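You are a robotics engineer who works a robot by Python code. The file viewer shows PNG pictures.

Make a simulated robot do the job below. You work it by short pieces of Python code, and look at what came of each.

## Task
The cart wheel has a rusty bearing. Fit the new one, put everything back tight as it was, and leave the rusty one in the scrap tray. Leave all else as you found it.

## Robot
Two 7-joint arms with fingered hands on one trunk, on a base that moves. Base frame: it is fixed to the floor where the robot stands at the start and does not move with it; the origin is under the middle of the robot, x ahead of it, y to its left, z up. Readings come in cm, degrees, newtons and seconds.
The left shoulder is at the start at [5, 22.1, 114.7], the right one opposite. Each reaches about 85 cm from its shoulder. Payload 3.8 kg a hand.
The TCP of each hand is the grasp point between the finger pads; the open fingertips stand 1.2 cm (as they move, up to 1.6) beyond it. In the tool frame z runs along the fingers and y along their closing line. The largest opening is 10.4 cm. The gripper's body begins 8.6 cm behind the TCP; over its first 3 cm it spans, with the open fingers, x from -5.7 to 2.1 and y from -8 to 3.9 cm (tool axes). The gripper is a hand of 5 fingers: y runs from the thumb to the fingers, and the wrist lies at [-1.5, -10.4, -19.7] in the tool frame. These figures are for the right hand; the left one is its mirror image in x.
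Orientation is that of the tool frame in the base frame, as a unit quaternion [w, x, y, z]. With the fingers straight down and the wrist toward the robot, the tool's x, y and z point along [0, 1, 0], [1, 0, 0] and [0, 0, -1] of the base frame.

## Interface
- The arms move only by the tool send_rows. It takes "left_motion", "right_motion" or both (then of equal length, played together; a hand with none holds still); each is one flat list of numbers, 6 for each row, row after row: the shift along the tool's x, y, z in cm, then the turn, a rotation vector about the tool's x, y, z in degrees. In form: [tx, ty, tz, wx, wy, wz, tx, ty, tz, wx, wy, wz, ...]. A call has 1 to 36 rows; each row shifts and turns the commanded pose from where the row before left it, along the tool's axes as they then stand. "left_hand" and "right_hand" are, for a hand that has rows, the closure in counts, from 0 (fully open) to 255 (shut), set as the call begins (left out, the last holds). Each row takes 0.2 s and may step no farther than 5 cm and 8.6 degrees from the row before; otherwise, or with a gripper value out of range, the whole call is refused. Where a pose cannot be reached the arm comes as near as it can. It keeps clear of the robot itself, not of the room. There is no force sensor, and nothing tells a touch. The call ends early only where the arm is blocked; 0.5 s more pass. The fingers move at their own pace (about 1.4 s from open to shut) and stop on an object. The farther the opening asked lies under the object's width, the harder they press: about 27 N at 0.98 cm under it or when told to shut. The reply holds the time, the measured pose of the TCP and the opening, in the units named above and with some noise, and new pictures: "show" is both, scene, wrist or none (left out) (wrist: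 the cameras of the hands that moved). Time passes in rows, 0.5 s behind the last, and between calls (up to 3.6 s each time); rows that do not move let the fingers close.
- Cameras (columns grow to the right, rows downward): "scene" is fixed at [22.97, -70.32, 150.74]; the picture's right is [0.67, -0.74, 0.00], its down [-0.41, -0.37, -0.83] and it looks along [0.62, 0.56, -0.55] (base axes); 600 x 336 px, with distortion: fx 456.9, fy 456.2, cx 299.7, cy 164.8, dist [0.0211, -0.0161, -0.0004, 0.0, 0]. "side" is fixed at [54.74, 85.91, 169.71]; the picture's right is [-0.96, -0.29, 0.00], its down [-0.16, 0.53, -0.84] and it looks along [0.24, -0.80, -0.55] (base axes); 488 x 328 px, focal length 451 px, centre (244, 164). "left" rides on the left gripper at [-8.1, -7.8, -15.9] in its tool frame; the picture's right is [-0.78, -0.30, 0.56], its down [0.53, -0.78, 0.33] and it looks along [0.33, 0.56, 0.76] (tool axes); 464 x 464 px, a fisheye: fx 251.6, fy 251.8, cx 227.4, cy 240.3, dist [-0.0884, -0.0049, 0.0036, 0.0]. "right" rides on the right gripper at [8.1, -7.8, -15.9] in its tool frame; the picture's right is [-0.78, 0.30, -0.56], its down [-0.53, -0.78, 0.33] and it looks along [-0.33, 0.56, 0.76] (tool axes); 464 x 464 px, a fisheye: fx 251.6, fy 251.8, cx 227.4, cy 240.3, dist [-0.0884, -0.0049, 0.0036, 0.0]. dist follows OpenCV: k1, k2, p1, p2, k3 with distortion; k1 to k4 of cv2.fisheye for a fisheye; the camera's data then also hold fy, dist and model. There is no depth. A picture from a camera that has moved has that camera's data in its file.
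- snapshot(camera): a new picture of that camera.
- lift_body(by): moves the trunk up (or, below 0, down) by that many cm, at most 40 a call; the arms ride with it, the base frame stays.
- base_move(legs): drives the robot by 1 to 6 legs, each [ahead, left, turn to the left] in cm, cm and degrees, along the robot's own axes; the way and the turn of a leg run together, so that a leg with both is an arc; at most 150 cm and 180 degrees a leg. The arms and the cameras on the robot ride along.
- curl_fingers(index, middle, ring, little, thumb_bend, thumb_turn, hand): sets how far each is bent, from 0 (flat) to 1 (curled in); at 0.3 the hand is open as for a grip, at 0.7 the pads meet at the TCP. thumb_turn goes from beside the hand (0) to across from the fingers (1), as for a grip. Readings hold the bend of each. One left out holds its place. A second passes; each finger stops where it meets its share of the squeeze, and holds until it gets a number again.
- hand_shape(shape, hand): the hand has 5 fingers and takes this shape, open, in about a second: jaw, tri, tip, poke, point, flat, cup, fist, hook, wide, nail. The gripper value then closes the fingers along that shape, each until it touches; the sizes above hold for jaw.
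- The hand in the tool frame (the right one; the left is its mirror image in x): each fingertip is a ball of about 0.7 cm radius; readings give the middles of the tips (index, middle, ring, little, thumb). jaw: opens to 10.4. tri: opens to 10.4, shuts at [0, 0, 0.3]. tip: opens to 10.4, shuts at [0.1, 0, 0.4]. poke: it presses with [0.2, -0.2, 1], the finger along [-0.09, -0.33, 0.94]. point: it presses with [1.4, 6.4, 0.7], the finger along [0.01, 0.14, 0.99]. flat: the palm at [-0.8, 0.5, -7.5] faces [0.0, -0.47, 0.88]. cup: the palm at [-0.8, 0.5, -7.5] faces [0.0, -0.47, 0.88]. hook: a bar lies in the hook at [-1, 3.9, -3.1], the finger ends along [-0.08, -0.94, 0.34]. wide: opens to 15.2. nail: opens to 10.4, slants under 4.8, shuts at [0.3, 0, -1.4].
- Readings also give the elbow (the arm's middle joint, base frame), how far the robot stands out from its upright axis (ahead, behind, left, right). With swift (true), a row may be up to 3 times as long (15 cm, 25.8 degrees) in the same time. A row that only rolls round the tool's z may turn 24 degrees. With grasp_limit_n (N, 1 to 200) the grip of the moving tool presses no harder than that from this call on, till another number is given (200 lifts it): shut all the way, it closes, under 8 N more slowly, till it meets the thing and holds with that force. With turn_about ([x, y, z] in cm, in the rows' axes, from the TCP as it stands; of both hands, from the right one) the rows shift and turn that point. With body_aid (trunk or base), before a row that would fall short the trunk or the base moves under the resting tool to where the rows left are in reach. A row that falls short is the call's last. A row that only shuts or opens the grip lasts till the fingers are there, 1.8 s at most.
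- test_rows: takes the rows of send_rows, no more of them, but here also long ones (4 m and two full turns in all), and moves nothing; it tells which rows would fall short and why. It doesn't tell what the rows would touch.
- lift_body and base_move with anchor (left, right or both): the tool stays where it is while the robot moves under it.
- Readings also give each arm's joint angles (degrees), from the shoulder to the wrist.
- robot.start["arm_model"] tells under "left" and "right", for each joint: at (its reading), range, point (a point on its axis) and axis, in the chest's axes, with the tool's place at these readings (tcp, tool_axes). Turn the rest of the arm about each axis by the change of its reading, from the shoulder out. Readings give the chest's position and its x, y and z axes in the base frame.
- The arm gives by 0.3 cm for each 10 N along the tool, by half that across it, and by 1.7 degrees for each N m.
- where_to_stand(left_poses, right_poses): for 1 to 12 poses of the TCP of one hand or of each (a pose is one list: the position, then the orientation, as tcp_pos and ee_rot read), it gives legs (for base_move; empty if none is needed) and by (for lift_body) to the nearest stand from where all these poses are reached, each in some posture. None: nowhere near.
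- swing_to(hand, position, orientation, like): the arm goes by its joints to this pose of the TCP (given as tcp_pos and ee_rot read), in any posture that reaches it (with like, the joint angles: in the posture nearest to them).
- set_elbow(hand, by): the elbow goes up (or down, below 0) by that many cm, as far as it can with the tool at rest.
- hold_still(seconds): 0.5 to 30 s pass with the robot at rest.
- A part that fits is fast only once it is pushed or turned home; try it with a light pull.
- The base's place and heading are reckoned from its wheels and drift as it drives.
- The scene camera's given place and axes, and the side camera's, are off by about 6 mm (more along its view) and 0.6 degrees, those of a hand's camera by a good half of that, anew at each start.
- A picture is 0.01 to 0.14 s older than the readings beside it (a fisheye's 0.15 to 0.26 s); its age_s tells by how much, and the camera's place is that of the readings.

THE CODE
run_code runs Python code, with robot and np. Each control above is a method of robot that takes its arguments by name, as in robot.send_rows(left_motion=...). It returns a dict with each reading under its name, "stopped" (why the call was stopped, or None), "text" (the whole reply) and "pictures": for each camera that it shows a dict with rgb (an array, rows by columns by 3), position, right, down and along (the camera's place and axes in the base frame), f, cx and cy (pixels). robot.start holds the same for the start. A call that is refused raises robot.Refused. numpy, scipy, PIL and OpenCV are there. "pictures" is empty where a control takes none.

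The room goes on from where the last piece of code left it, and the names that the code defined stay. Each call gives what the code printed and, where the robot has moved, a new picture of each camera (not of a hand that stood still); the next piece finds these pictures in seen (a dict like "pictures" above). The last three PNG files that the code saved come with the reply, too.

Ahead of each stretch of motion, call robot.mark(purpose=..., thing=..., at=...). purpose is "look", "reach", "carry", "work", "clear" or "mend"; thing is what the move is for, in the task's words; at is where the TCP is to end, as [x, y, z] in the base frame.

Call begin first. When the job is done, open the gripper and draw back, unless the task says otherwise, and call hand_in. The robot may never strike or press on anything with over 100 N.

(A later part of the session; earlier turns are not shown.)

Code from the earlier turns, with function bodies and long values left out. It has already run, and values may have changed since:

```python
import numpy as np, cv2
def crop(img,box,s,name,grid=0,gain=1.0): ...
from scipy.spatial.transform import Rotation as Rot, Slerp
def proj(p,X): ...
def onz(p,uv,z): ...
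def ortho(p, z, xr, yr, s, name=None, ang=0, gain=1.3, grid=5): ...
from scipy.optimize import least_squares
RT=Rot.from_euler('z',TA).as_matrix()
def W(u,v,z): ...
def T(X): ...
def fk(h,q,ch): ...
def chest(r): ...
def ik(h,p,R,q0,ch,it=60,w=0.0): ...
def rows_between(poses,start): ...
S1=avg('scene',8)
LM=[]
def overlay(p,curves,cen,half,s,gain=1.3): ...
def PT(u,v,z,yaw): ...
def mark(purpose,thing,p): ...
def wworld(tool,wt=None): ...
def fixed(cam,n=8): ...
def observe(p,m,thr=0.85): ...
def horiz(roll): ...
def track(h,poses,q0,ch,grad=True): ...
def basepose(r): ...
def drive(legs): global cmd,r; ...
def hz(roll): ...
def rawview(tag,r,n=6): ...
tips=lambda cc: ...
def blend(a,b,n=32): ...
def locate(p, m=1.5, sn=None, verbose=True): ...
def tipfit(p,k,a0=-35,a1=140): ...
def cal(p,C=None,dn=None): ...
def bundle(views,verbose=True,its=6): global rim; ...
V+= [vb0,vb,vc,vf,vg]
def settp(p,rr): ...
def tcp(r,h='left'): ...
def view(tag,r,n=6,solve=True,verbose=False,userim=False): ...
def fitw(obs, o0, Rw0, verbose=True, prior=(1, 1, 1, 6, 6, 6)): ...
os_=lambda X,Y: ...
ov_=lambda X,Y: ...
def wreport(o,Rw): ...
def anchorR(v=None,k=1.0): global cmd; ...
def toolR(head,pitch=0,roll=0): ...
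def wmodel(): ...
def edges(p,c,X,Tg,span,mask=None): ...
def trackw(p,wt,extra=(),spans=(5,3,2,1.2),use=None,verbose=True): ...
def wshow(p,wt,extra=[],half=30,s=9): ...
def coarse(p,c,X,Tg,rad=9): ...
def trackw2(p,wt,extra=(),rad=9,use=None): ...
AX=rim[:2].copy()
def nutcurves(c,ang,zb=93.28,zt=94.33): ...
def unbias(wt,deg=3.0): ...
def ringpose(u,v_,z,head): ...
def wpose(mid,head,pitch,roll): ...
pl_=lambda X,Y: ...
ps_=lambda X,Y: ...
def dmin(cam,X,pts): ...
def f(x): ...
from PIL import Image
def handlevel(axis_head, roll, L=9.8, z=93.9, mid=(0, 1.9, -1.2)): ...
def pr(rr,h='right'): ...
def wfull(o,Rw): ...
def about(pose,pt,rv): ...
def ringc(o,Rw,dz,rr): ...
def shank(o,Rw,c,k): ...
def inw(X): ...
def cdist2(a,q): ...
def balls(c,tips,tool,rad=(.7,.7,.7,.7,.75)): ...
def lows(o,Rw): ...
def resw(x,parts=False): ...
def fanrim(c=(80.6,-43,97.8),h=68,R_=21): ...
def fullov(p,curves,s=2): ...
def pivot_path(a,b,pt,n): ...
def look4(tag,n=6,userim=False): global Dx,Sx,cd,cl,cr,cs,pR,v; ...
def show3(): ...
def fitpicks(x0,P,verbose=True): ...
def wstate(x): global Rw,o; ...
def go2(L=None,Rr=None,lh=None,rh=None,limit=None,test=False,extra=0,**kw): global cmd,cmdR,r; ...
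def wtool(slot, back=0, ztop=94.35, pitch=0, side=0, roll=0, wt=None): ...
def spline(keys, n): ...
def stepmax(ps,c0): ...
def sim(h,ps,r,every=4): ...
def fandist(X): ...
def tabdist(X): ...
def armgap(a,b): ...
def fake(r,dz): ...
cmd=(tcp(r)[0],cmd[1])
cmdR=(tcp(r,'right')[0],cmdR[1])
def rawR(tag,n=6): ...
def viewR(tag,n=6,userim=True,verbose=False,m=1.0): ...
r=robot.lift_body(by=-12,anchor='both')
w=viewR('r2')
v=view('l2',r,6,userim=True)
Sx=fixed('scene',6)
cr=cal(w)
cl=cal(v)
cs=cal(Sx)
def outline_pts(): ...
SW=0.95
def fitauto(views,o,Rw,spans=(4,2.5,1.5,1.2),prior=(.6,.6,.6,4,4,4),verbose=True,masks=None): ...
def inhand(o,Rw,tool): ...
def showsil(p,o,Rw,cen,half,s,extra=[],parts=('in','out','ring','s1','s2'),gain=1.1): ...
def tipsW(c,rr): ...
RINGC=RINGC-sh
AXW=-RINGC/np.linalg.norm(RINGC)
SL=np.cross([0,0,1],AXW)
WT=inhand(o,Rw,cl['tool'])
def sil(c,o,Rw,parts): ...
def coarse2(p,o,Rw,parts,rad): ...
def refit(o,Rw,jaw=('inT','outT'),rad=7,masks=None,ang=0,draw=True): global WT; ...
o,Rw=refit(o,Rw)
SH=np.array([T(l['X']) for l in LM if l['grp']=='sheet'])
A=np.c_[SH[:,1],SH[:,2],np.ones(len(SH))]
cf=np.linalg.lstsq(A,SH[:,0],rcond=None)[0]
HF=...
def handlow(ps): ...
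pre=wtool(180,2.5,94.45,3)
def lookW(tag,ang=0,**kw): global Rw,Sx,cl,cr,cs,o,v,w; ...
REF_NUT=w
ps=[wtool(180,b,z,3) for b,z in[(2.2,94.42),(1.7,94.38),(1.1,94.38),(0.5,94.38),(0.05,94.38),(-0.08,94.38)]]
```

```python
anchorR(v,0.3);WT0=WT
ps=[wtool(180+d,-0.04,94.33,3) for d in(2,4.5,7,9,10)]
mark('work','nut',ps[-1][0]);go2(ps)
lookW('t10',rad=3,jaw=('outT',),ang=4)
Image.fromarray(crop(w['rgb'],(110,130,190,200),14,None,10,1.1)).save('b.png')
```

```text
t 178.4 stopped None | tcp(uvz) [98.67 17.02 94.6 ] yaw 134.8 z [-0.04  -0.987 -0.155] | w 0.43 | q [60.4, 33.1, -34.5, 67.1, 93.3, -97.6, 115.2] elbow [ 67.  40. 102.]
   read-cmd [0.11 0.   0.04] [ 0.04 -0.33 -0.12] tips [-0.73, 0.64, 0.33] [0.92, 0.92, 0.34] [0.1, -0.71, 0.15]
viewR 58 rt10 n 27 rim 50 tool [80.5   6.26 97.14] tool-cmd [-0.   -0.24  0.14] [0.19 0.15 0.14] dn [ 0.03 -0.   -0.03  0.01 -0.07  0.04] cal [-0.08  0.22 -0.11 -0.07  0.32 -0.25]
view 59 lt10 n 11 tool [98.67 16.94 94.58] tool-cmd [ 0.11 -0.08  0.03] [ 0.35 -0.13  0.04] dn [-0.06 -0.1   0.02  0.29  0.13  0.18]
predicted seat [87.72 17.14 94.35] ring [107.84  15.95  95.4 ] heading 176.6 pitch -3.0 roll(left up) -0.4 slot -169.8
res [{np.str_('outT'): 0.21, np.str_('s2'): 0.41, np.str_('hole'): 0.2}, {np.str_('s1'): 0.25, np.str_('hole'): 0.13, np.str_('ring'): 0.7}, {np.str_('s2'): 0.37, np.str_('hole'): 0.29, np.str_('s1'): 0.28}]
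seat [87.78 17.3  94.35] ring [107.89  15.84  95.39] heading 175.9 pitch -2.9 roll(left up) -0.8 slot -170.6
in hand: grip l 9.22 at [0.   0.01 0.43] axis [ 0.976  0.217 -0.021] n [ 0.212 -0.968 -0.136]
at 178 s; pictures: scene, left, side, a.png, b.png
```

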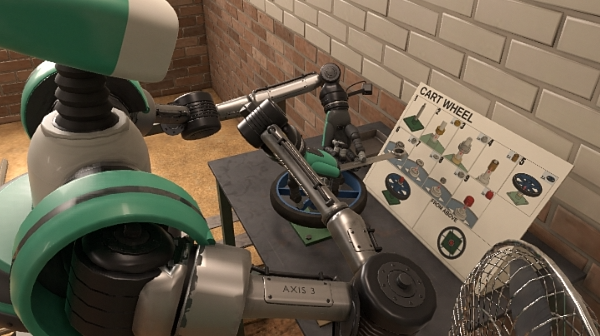

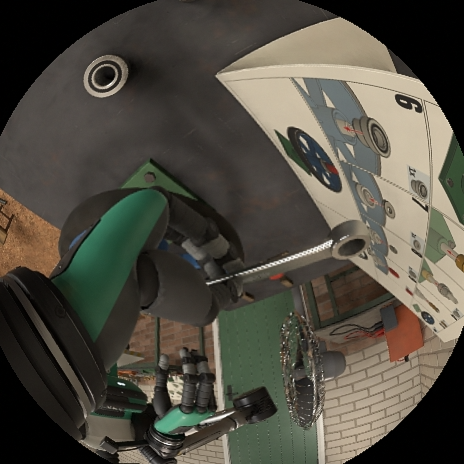

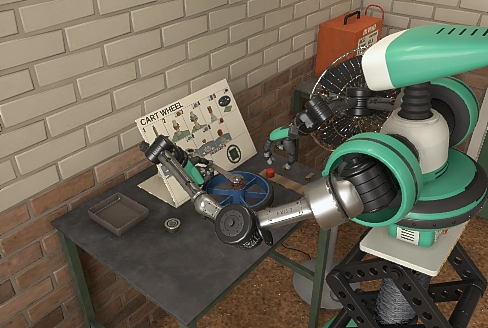

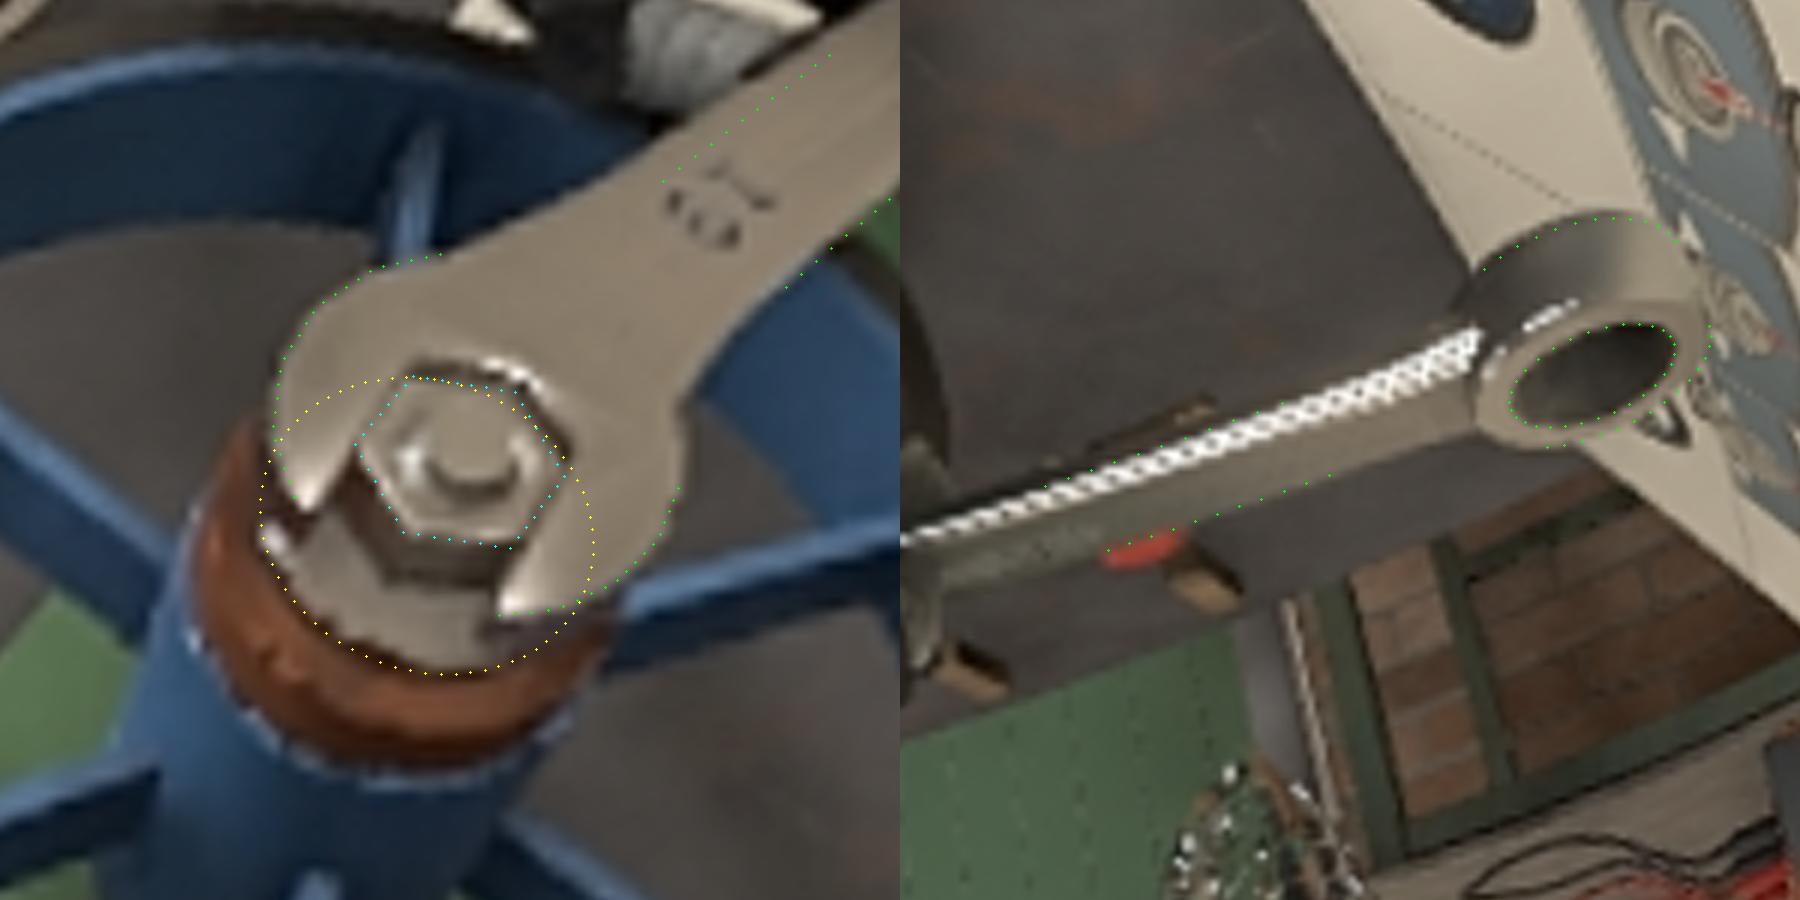

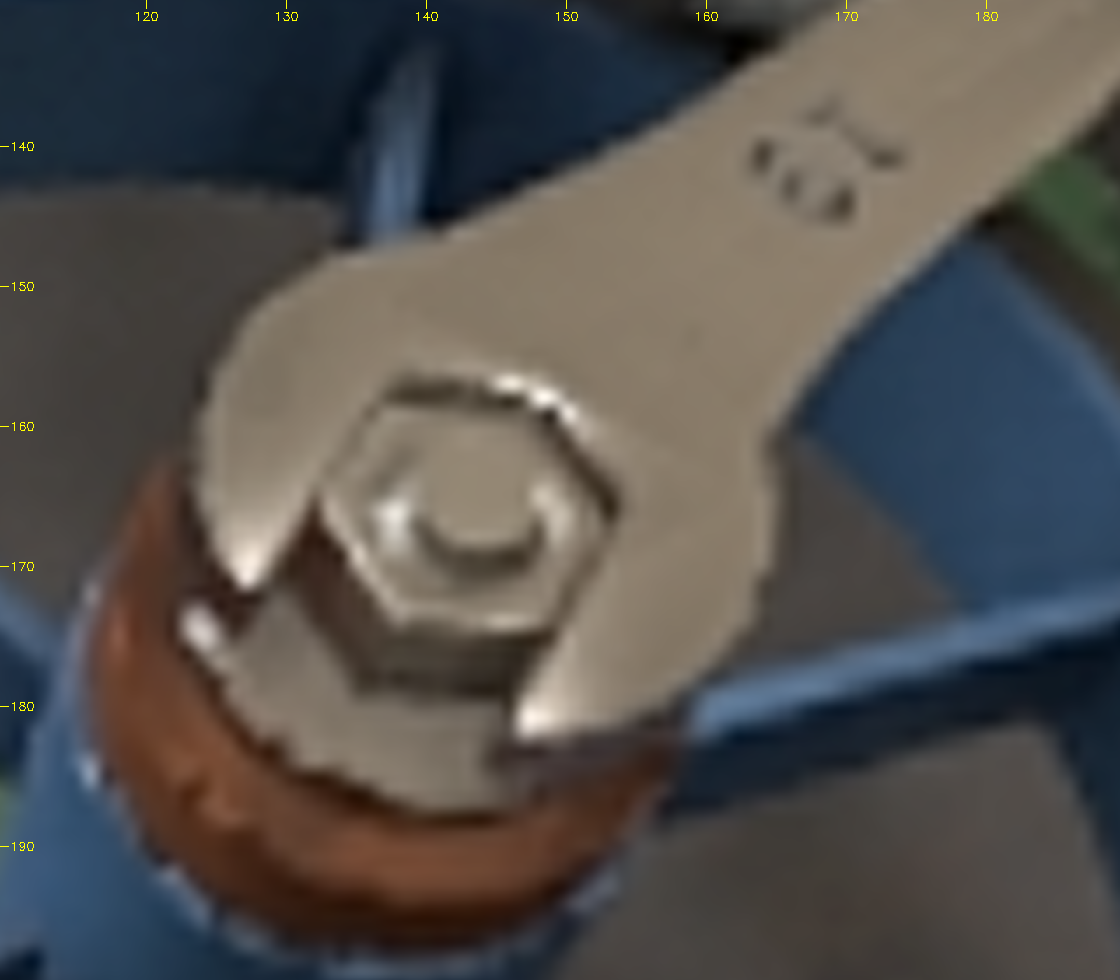

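```python
WT=WT0
ps=[wtool(180+d,-0.06,94.33+0.001*d,3) for d in(13,18,24,30,36,42,47,51,53)]
tx=robot.test_rows(left_motion=rows_between(ps,cmd))['text'];print(tx[:150])
if 'short' not in tx:
    mark('work','nut',ps[-1][0]);go2(ps)
    lookW('t53',rad=3,jaw=('outT',),ang=47)
    Image.fromarray(crop(w['rgb'],(110,130,190,200),14,None,10,1.1)).save('b.png')
```

```text
every row is in reach
left fingertips at the last pose, as now bent (base frame): [[98.1, -14.2, 93.9], [96.5, -14.6, 93.7], [93.2, -8.8, 96.5], [92.0
t 180.6 stopped None | tcp(uvz) [95.85 24.74 94.67] yaw 176.6 z [ 0.642 -0.75  -0.159] | w 0.43 | q [28.5, 58.4, -18.5, 108.5, 86.7, -65.7, 159.8] elbow [ 54.  50. 102.]
   read-cmd [0.06 0.23 0.06] [-0.21 -0.26  0.02] tips [-0.73, 0.64, 0.33] [1.03, 1.05, 0.29] [0.1, -0.71, 0.15]
viewR 60 rt53 n 29 rim 48 tool [80.42  6.35 97.13] tool-cmd [-0.08 -0.15  0.13] [0.14 0.09 0.14] dn [-0.01  0.01  0.04 -0.03  0.01 -0.02] cal [-0.09  0.22 -0.11 -0.06  0.31 -0.26]
view 61 lt53 n 19 tool [95.88 24.58 94.65] tool-cmd [0.1  0.07 0.04] [-0.17  0.13 -0.11] dn [-0.05 -0.14 -0.01 -0.    0.39 -0.12]
predicted seat [87.69 17.3  94.45] ring [103.29  30.07  95.43] heading -140.7 pitch -2.8 roll(left up) -0.9 slot -127.1
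res [{np.str_('outT'): 0.2, np.str_('s2'): 0.57, np.str_('hole'): 0.18}, {np.str_('s1'): 0.8, np.str_('hole'): 0.27, np.str_('ring'): 0.27}, {np.str_('s2'): 0.21, np.str_('hole'): 0.25, np.str_('s1'): 0.3}]
seat [87.71 17.34 94.34] ring [103.15  30.29  95.53] heading -140.0 pitch -3.4 roll(left up) 1.1 slot -126.4
in hand: grip l 9.21 at [0.   0.02 0.32] axis [0.975 0.224 0.006] n [ 0.221 -0.959 -0.176]
at 181 s; pictures: scene, left, side, a.png, b.png
```

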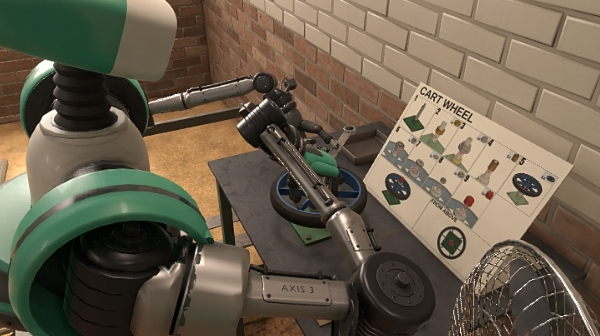

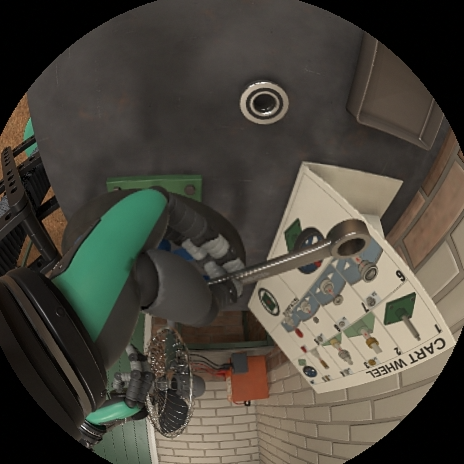

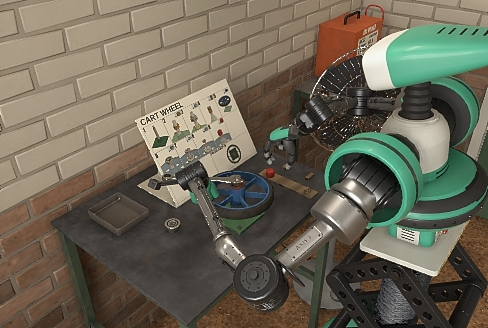

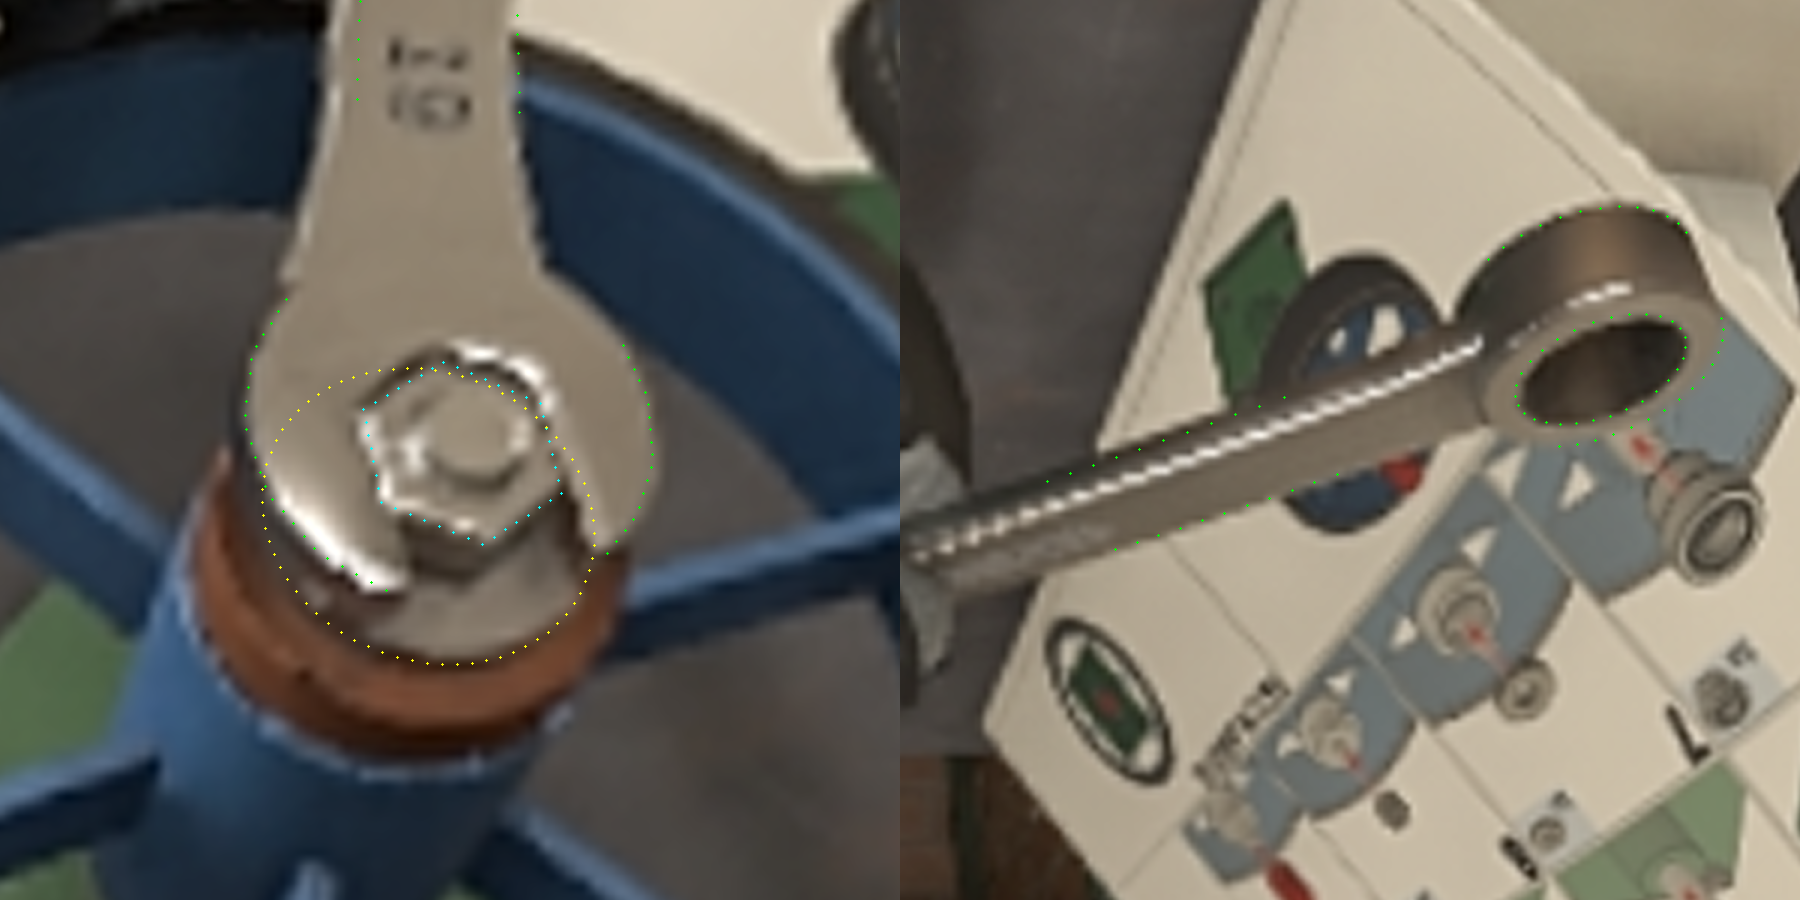

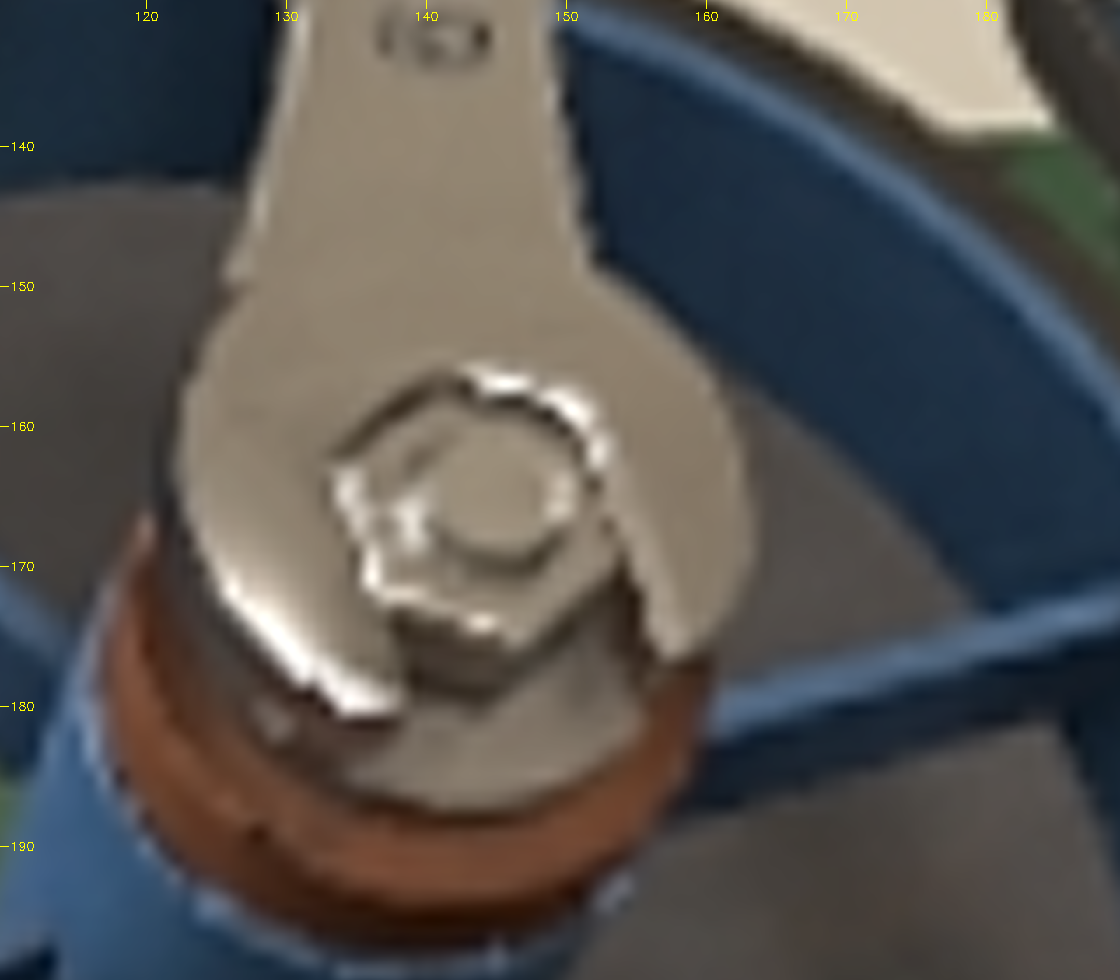

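```python
ims=[]
for p in (V[49],V[50],V[48],V[51]):
    ims.append(np.array(Image.fromarray(p['rgb']).resize((900,900),Image.LANCZOS)))
Image.fromarray(np.hstack(ims[:2])).save('a.png');Image.fromarray(np.hstack(ims[2:])).save('b.png')
print(robot.start['stands out'],r['stands out'],r['robot x, y, heading'],T(np.r_[r['robot x, y, heading'][:2],0]))
```

```text
[65.2, 37.2, 31.0, 57.9] [56.5, 32.3, 54.3, 37.5] [39.24, -12.8, -22.5] [41.15138079  3.19083987  0.        ]
at 181 s; pictures: a.png, b.png
```

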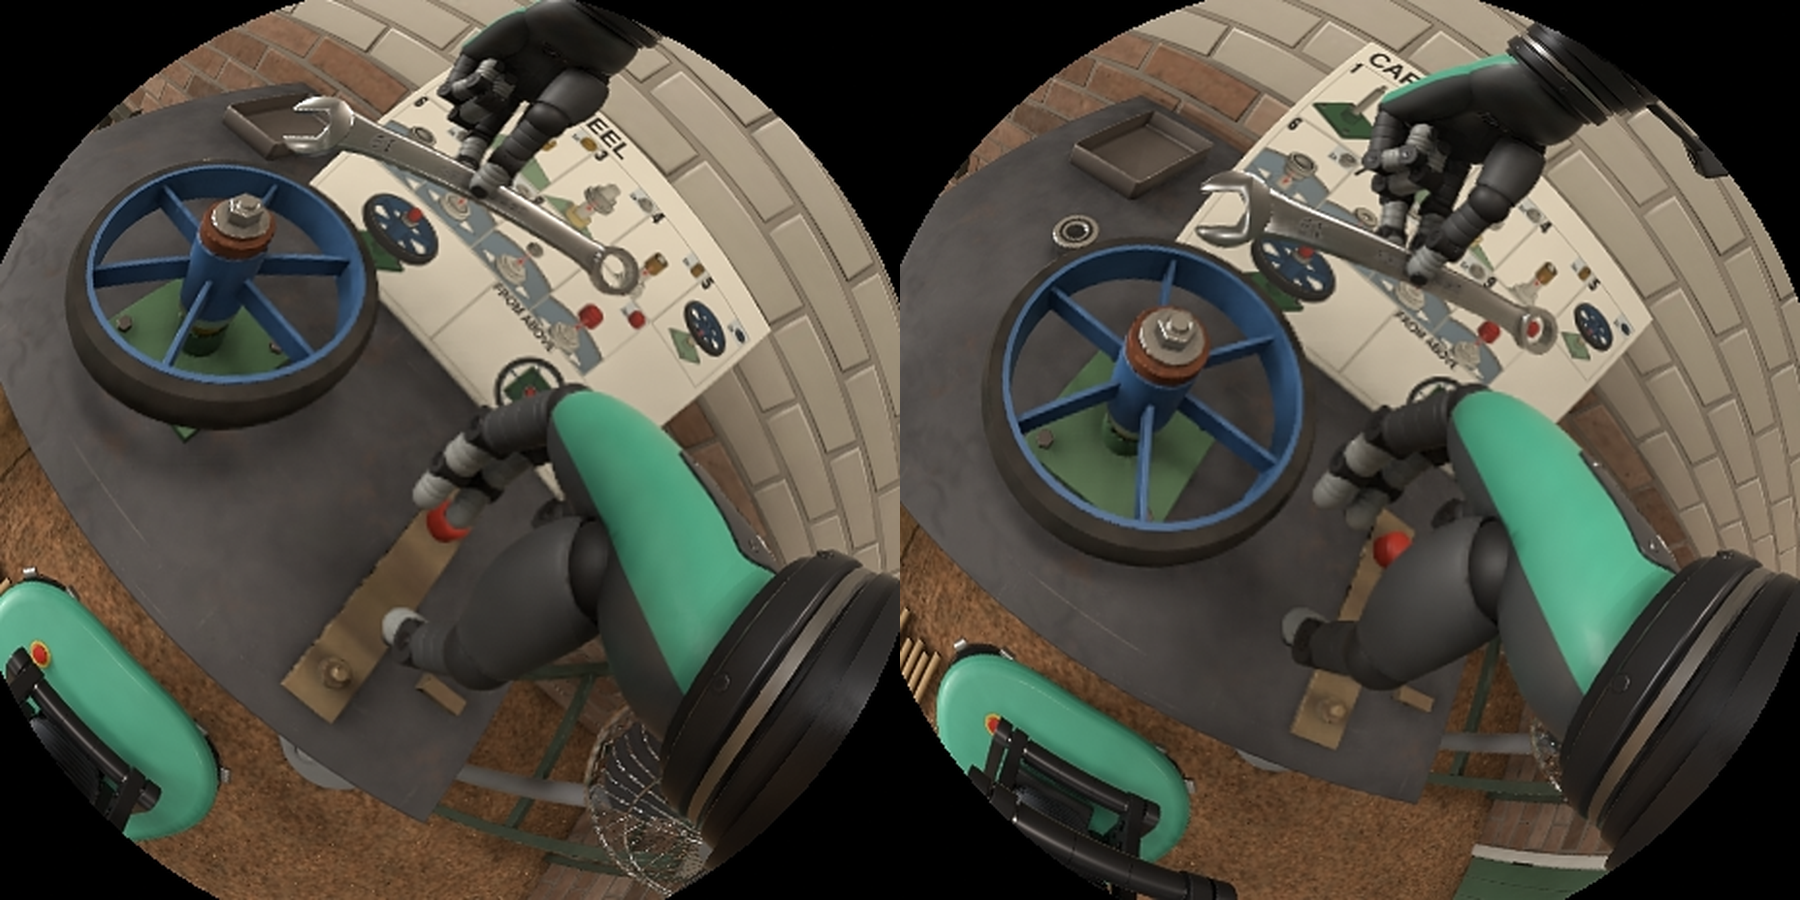

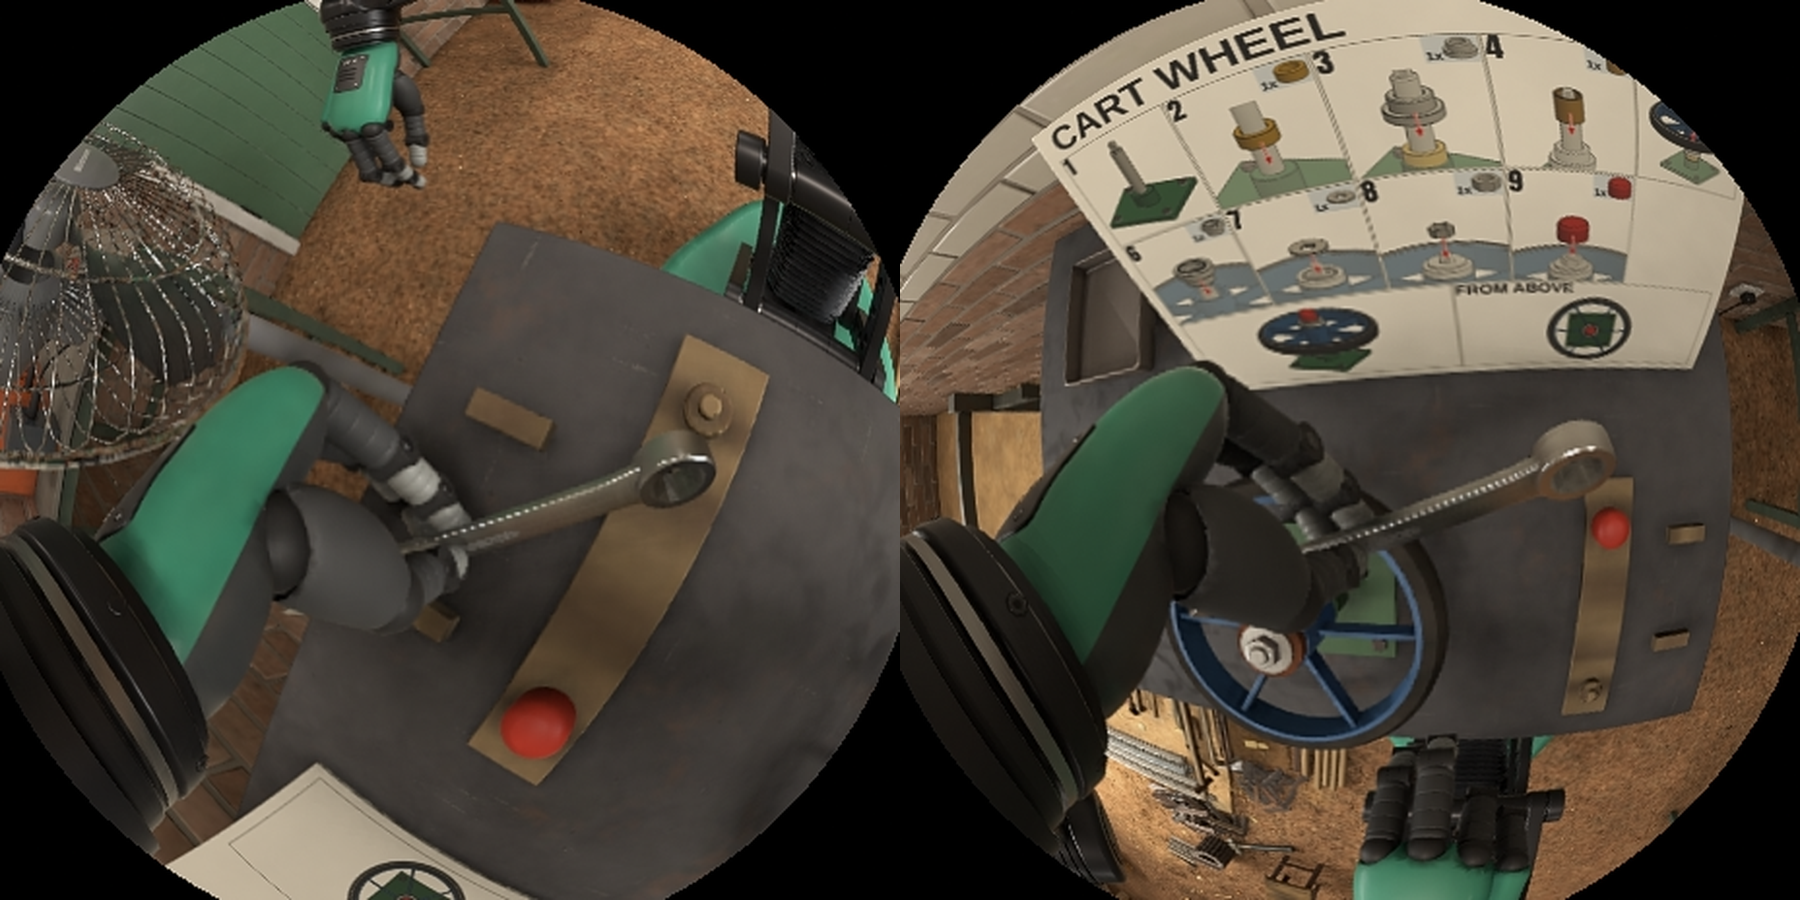

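```python
ims=[ortho(cal(V[50]),z,(20,100),(-50,60),7,None,ang=-22.5,grid=10) for z in(3,20)]
Image.fromarray(np.hstack(ims)).save('a.png')
ims=[ortho(cal(V[49]),z,(20,100),(-50,60),7,None,ang=-22.5,grid=10) for z in(3,20)]
Image.fromarray(np.hstack(ims)).save('b.png')
pq=dict(seen['side']) ;D15=fixed('side',4)
ims=[ortho(cal(V[61]),3,(10,100),(-30,80),7,None,ang=-22.5,grid=10),ortho(cal(V[51]),3,(10,100),(-30,80),7,None,ang=-22.5,grid=10)]
Image.fromarray(np.hstack(ims)).save('c.png')
```

```text
at 181 s; pictures: a.png, b.png, c.png
```

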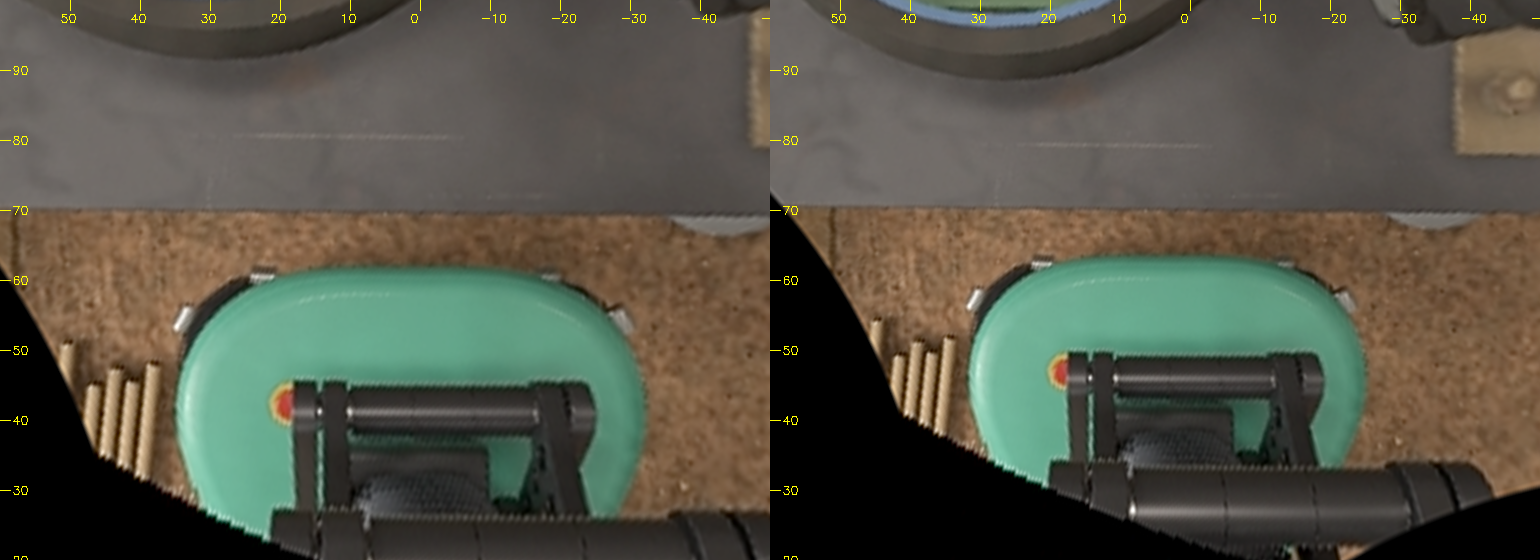

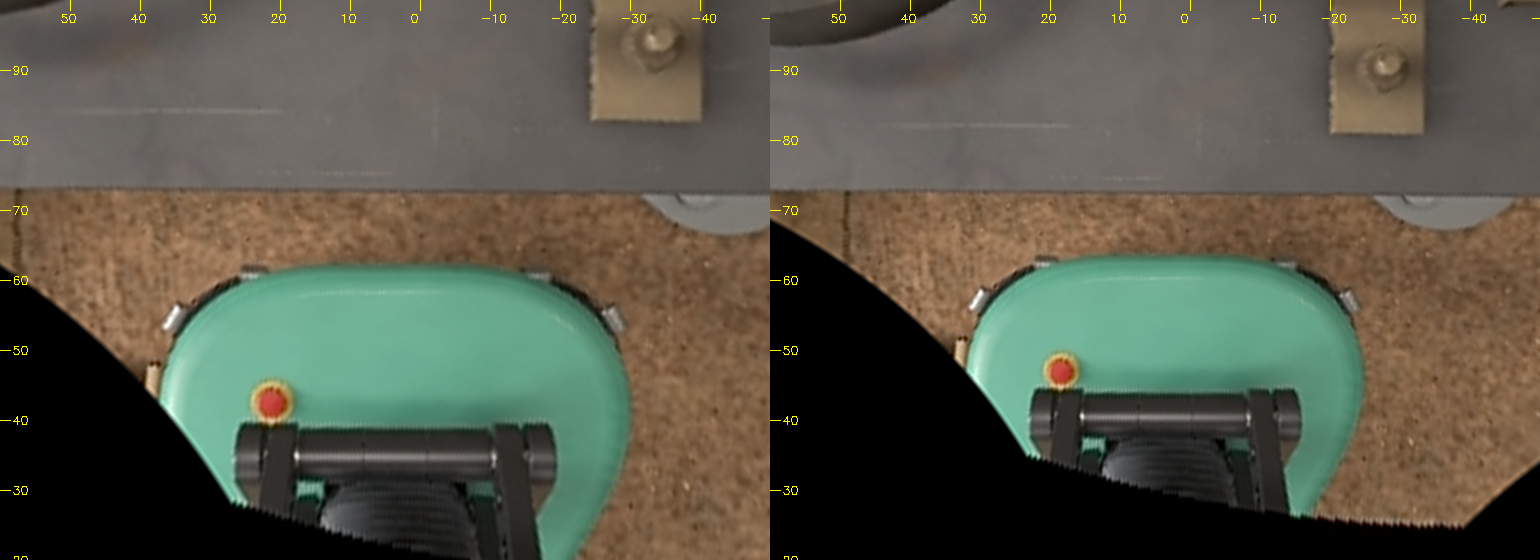

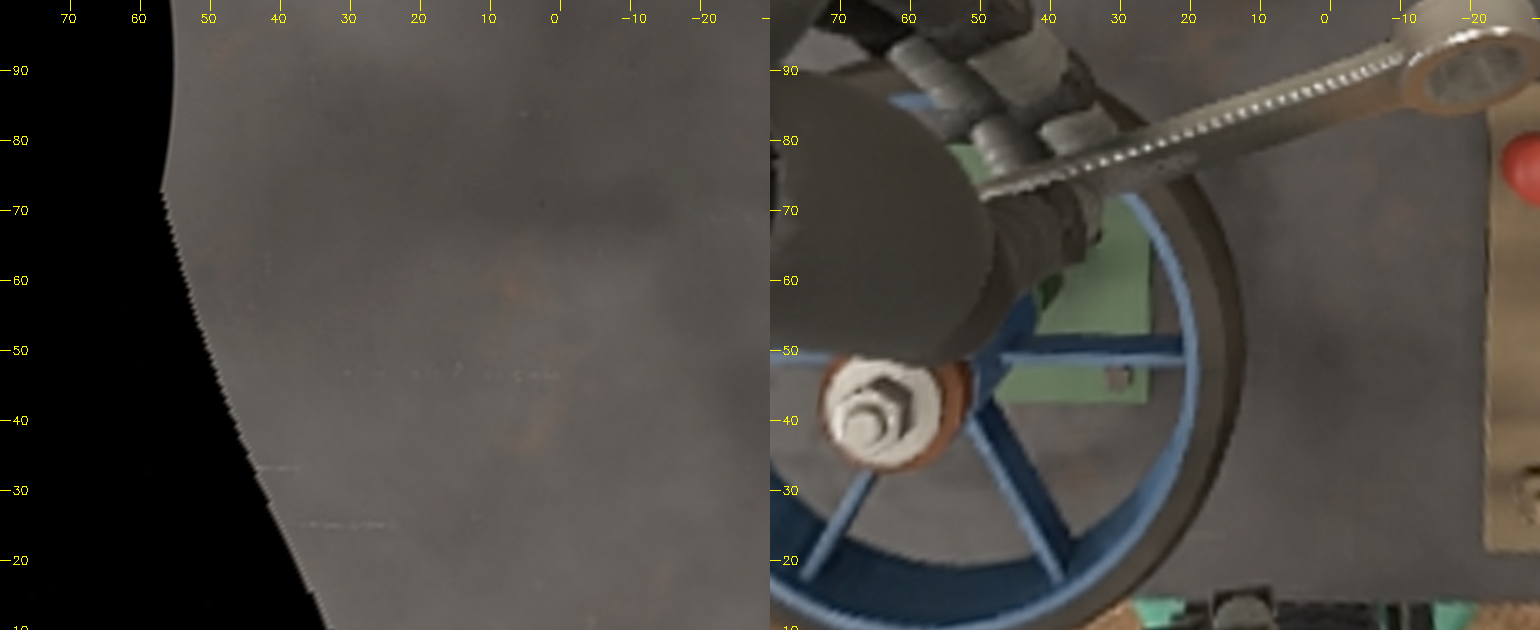

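```python
for z in (60,70,80,90):print(z,[T(np.array(onz(cal(S1),np.array(q,float),z)).ravel()).round(0).tolist() for q in[(279,95),(165,120)]],T(np.array(onz(cal(V[51]),np.array((28.,206.)),z)).ravel()).round(0))
WT=WT0
off=wtool(180+51,3.0,94.7,3)
Rp=wtool(195,0,97,0)[1];park=(W(82,43,97.5),Rp)
ps=[wtool(180+51,0.3,94.4,3),wtool(180+51,1.2,94.45,3),wtool(180+51,2.3,94.55,3)]+spline([wtool(180+51,2.3,94.55,3),(W(97,31,96.5),wtool(222,0,0,2)[1]),(W(91,39,97.5),wtool(207,0,0,1)[1]),park],11)
print(stepmax(ps,cmd));sL=sim('left',ps,r,2);print([T(wworld(p_)[0]).round(1).tolist() for p_ in ps[2::2]]);go2(ps,test=True)
```

```text
60 [[126.0, 128.0, 60.0], [72.0, 126.0, 60.0]] [119. 127.  60.]
70 [[117.0, 108.0, 70.0], [69.0, 106.0, 70.0]] [116. 106.  70.]
80 [[109.0, 88.0, 80.0], [67.0, 86.0, 80.0]] [113.  85.  80.]
90 [[100.0, 67.0, 90.0], [64.0, 66.0, 90.0]] [109.  64.  90.]
(np.float64(2.5), np.float64(4.2))
1 [97. 25. 95.] m 18 e 0.0 [ 31.  57. -19. 104.  89. -68. 154.] el [ 55.  49. 101.] wr [ 86.  39. 108.]
3 [97. 28. 95.] m 24 e 0.0 [ 34.  57. -18.  98.  93. -72. 148.] el [ 56.  49. 102.] wr [ 87.  42. 109.]
5 [97. 32. 97.] m 32 e 0.0 [ 38.  58. -17.  88. 101. -83. 133.] el [ 57.  50. 103.] wr [ 89.  48. 110.]
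7 [94. 36. 97.] m 22 e 0.0 [ 39.  60. -15.  81. 106. -93. 122.] el [ 56.  51. 104.] wr [ 89.  53. 111.]
9 [90. 40. 98.] m 15 e 0.0 [  36.   64.  -13.   78.  110. -100.  113.] el [ 55.  52. 105.] wr [ 87.  57. 111.]
11 [86. 42. 98.] m 12 e 0.0 [  28.   70.   -9.   79.  115. -103.  106.] el [ 52.  53. 107.] wr [ 84.  60. 111.]
13 [82. 43. 98.] m 10 e 0.0 [  17.   76.   -3.   81.  120. -105.   99.] el [ 50.  54. 109.] wr [ 82.  61. 111.]
[[89.1, 19.0, 94.6], [88.1, 23.9, 96.1], [85.6, 29.6, 97.2], [81.8, 34.7, 97.6], [77.3, 38.5, 97.7], [72.6, 41.4, 97.8]]
14 rows: every row is in reach
left fingertips at the last pose, as now bent (base frame): [[92.3, 7.8, 96.8], [90.6, 8.4, 96.8], [91.9, 15.0, 99.5], [91.0, 15.8, 100.0], [91.8, 7.9, 98.2]]
at 181 s; pictures: scene, side
```

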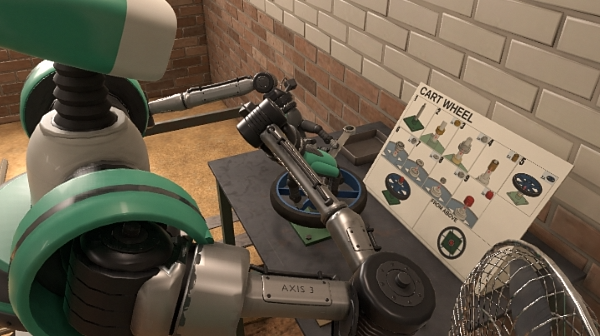

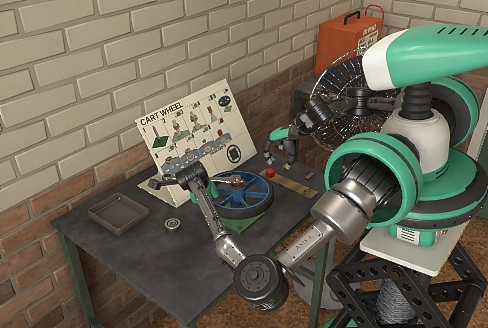

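```python
def fitnut(p,ang,ztop,cen=None,use=None,span=1.5,free=(1,1,1,1),verbose=True):
    # top hexagon edges -> centre, height, angle
    c=cal(p);cen=np.array(AX if cen is None else cen,float);x0=np.array([0,0,0,0.])
    def pts(x):
        a=np.radians(ang+x[3]+60*np.arange(7));Vx=np.c_[cen[0]+x[0]+1.09*np.cos(a),cen[1]+x[1]+1.09*np.sin(a),np.full(7,ztop+x[2])];Vx=np.array([W(*q) for q in Vx])
        k=np.array([.2,.35,.5,.65,.8]);return np.vstack([Vx[i]+(Vx[i+1]-Vx[i])*k[:,None] for i in range(6)]),np.repeat(np.diff(Vx,axis=0),5,0)
    x=x0
    for sp in(span,1.0):
        X,Tg=pts(x);e,n,ok=edges(p,c,X,Tg,sp)
        if use is not None:ok&=np.repeat(use,5)
        s=least_squares(lambda x:np.r_[((proj(c,pts(x)[0])-e)*n).sum(1)[ok]/.4,x/np.array([.06,.06,.3,20])*np.where(free,1,100)],x,loss='cauchy');x=s.x
    if verbose:print('nut',(cen+x[:2]).round(2),'top %.2f angle %.1f'%(ztop+x[2],ang+x[3]),'res %.2f'%(.4*np.median(np.abs(s.fun[:-4]))))
    return cen+x[:2],ztop+x[2],ang+x[3]
fitnut(REF_NUT,0,94.35);fitnut(V[52],0,94.35);fitnut(V[50],0,94.35);fitnut(w,47,94.37)
for y0,y1 in[(3,-62),(3,170)]:
    ps_=spline([cmdR,PT(*AX,97,3)],4)+[PT(*AX,94.6,y) for y in np.arange(y0,y1,12*np.sign(y1))]
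    q=np.array(r['right_joint angles'],float)
    for i,(p_,R_) in enumerate(ps_):
        q,e=ik('right',p_,R_,q,chest(r))
        if i>3:print(y0+12*np.sign(y1)*(i-4),q.round(0),'%.1f'%e,T(fk('right',q,chest(r))[3][3]).round(0))
```

```text
nut [87.63 17.28] top 94.36 angle 1.3 res 0.23
nut [87.63 17.28] top 94.37 angle 1.4 res 0.16
nut [87.64 17.28] top 94.35 angle 0.7 res 0.17
nut [87.35 17.2 ] top 94.76 angle 53.3 res 0.14
3 [ 81.   2. -78.  95.  37. -98.  79.] 0.0 [ 74. -17. 108.]
-9 [  81.   -2.  -78.   91.   35. -105.   89.] 0.0 [ 74. -15. 108.]
-21 [  81.   -7.  -77.   85.   34. -111.   97.] 0.0 [ 73. -12. 108.]
-33 [  84.  -10.  -80.   79.   40. -115.  109.] 0.0 [ 73. -11. 110.]
-45 [  92.  -14.  -87.   71.   54. -114.  122.] 0.0 [ 73.  -9. 113.]
-57 [  97.  -18.  -92.   62.   64. -115.  132.] 0.0 [ 72.  -7. 115.]
3 [ 81.   2. -78.  95.  37. -98.  79.] 0.0 [ 74. -17. 108.]
15 [ 81.   6. -78.  98.  40. -90.  69.] 0.0 [ 74. -19. 108.]
27 [ 81.  10. -77.  99.  44. -82.  58.] 0.0 [ 74. -21. 108.]
39 [ 81.  12. -76.  99.  50. -75.  45.] 0.0 [ 74. -22. 108.]
51 [ 81.  14. -75.  98.  57. -70.  30.] 0.0 [ 74. -23. 108.]
63 [ 81.  15. -74.  95.  66. -66.  14.] 0.0 [ 74. -23. 108.]
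75 [ 81.  14. -73.  90.  76. -65.  -3.] 0.0 [ 74. -23. 108.]
87 [ 81.  12. -72.  85.  84. -67. -20.] 0.0 [ 74. -22. 108.]
99 [ 81.   9. -71.  78.  92. -72. -36.] 0.0 [ 74. -21. 108.]
111 [ 82.   5. -70.  70.  97. -78. -51.] 0.0 [ 74. -19. 109.]
123 [ 83.   0. -69.  61. 101. -85. -65.] 0.0 [ 74. -16. 110.]
135 [ 85.  -5. -70.  51. 103. -92. -79.] 0.0 [ 74. -13. 111.]
147 [  88.  -12.  -70.   39.  104. -100.  -93.] 0.0 [ 73. -10. 112.]
159 [  92.  -23.  -72.   20.  104. -108. -112.] 0.0 [ 71.  -5. 114.]
at 181 s; pictures: none, as the robot has not moved
```

```python
AX=np.array([87.64,17.27])
anchR=lambda p=None:None
def anchorRR(p,k=0.5):
    global cmdR
    t,R=cal(p)['tool'];cmdR=(t,cmdR[1]@Rot.from_rotvec(k*Rot.from_matrix(cmdR[1].T@R).as_rotvec()).as_matrix())
anchorRR(w)
psR=[cmdR]*5+spline([cmdR,PT(85,13.5,97.8,-25),PT(*AX,96.8,-42)],9)
tx=robot.test_rows(left_motion=rows_between(ps,cmd),right_motion=rows_between(psR,cmdR))['text'];print(tx[:150])
if 'short' not in tx:
    mark('reach','nut',psR[-1][0]);go2(ps,psR,rh=160)
    w=viewR('rnut');cr=cal(w);v=view('lpark',r,6,userim=True);cl=cal(v)
    cen,zt,an=fitnut(w,48,94.4)
    Image.fromarray(np.hstack([overlay(w,nutcurves(AX,an)[1:3]+balls(cr,r['right_fingertips'],cr['tool']),W(*AX,95),50,9,1.2),overlay(v,nutcurves(AX,an)[1:3],W(*AX,95),50,9,1.2)])).save('a.png')
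```

```text
every row is in reach
left fingertips at the last pose, as now bent (base frame): [[92.3, 7.8, 96.8], [90.6, 8.4, 96.8], [91.9, 15.0, 99.5], [91.0, 15
t 184.3 stopped None | tcp(uvz) [81.85 42.96 97.47] yaw 149.7 z [ 0.033 -0.989 -0.143] | w 0.43 | q [15.4, 77.1, -3.0, 82.3, 122.1, -103.3, 99.3] elbow [ 50.  54. 110.]
   read-cmd [-0.15 -0.04 -0.03] [ 0.02 -0.01 -0.39] tips [-0.73, 0.64, 0.33] [0.99, 1.07, 0.33] [0.22, -0.75, 0.17]
t 184.3 stopped None | tcp(uvz) [87.73 17.17 96.88] yaw -42.1 z [ 0.003 -0.001 -1.   ] | w 3.7 | q [101.7, -11.9, -92.7, 74.4, 64.6, -109.7, 123.4] elbow [ 73. -10. 118.]
   read-cmd [ 0.09 -0.1   0.08] [-0.13  0.07  0.05] tips [0.74, 2.65, 0.39] [-0.76, 2.71, 0.39] [0.0, -2.64, 0.34]
viewR 62 rnut n 21 rim 35 tool [87.63 17.27 96.79] tool-cmd [-0.01 -0.   -0.01] [-0.06 -0.02  0.13] dn [-0.04  0.05 -0.05 -0.01 -0.11  0.03] cal [-0.09  0.2  -0.1  -0.04  0.31 -0.27]
view 63 lpark n 13 tool [81.78 42.82 97.65] tool-cmd [-0.22 -0.18  0.15] [ 0.07  0.03 -0.39] dn [-0.05 -0.09  0.11  0.01  0.09 -0.  ]
nut [87.65 17.33] top 94.50 angle 48.0 res 0.19
at 184 s; pictures: scene, right, left, side, a.png
```

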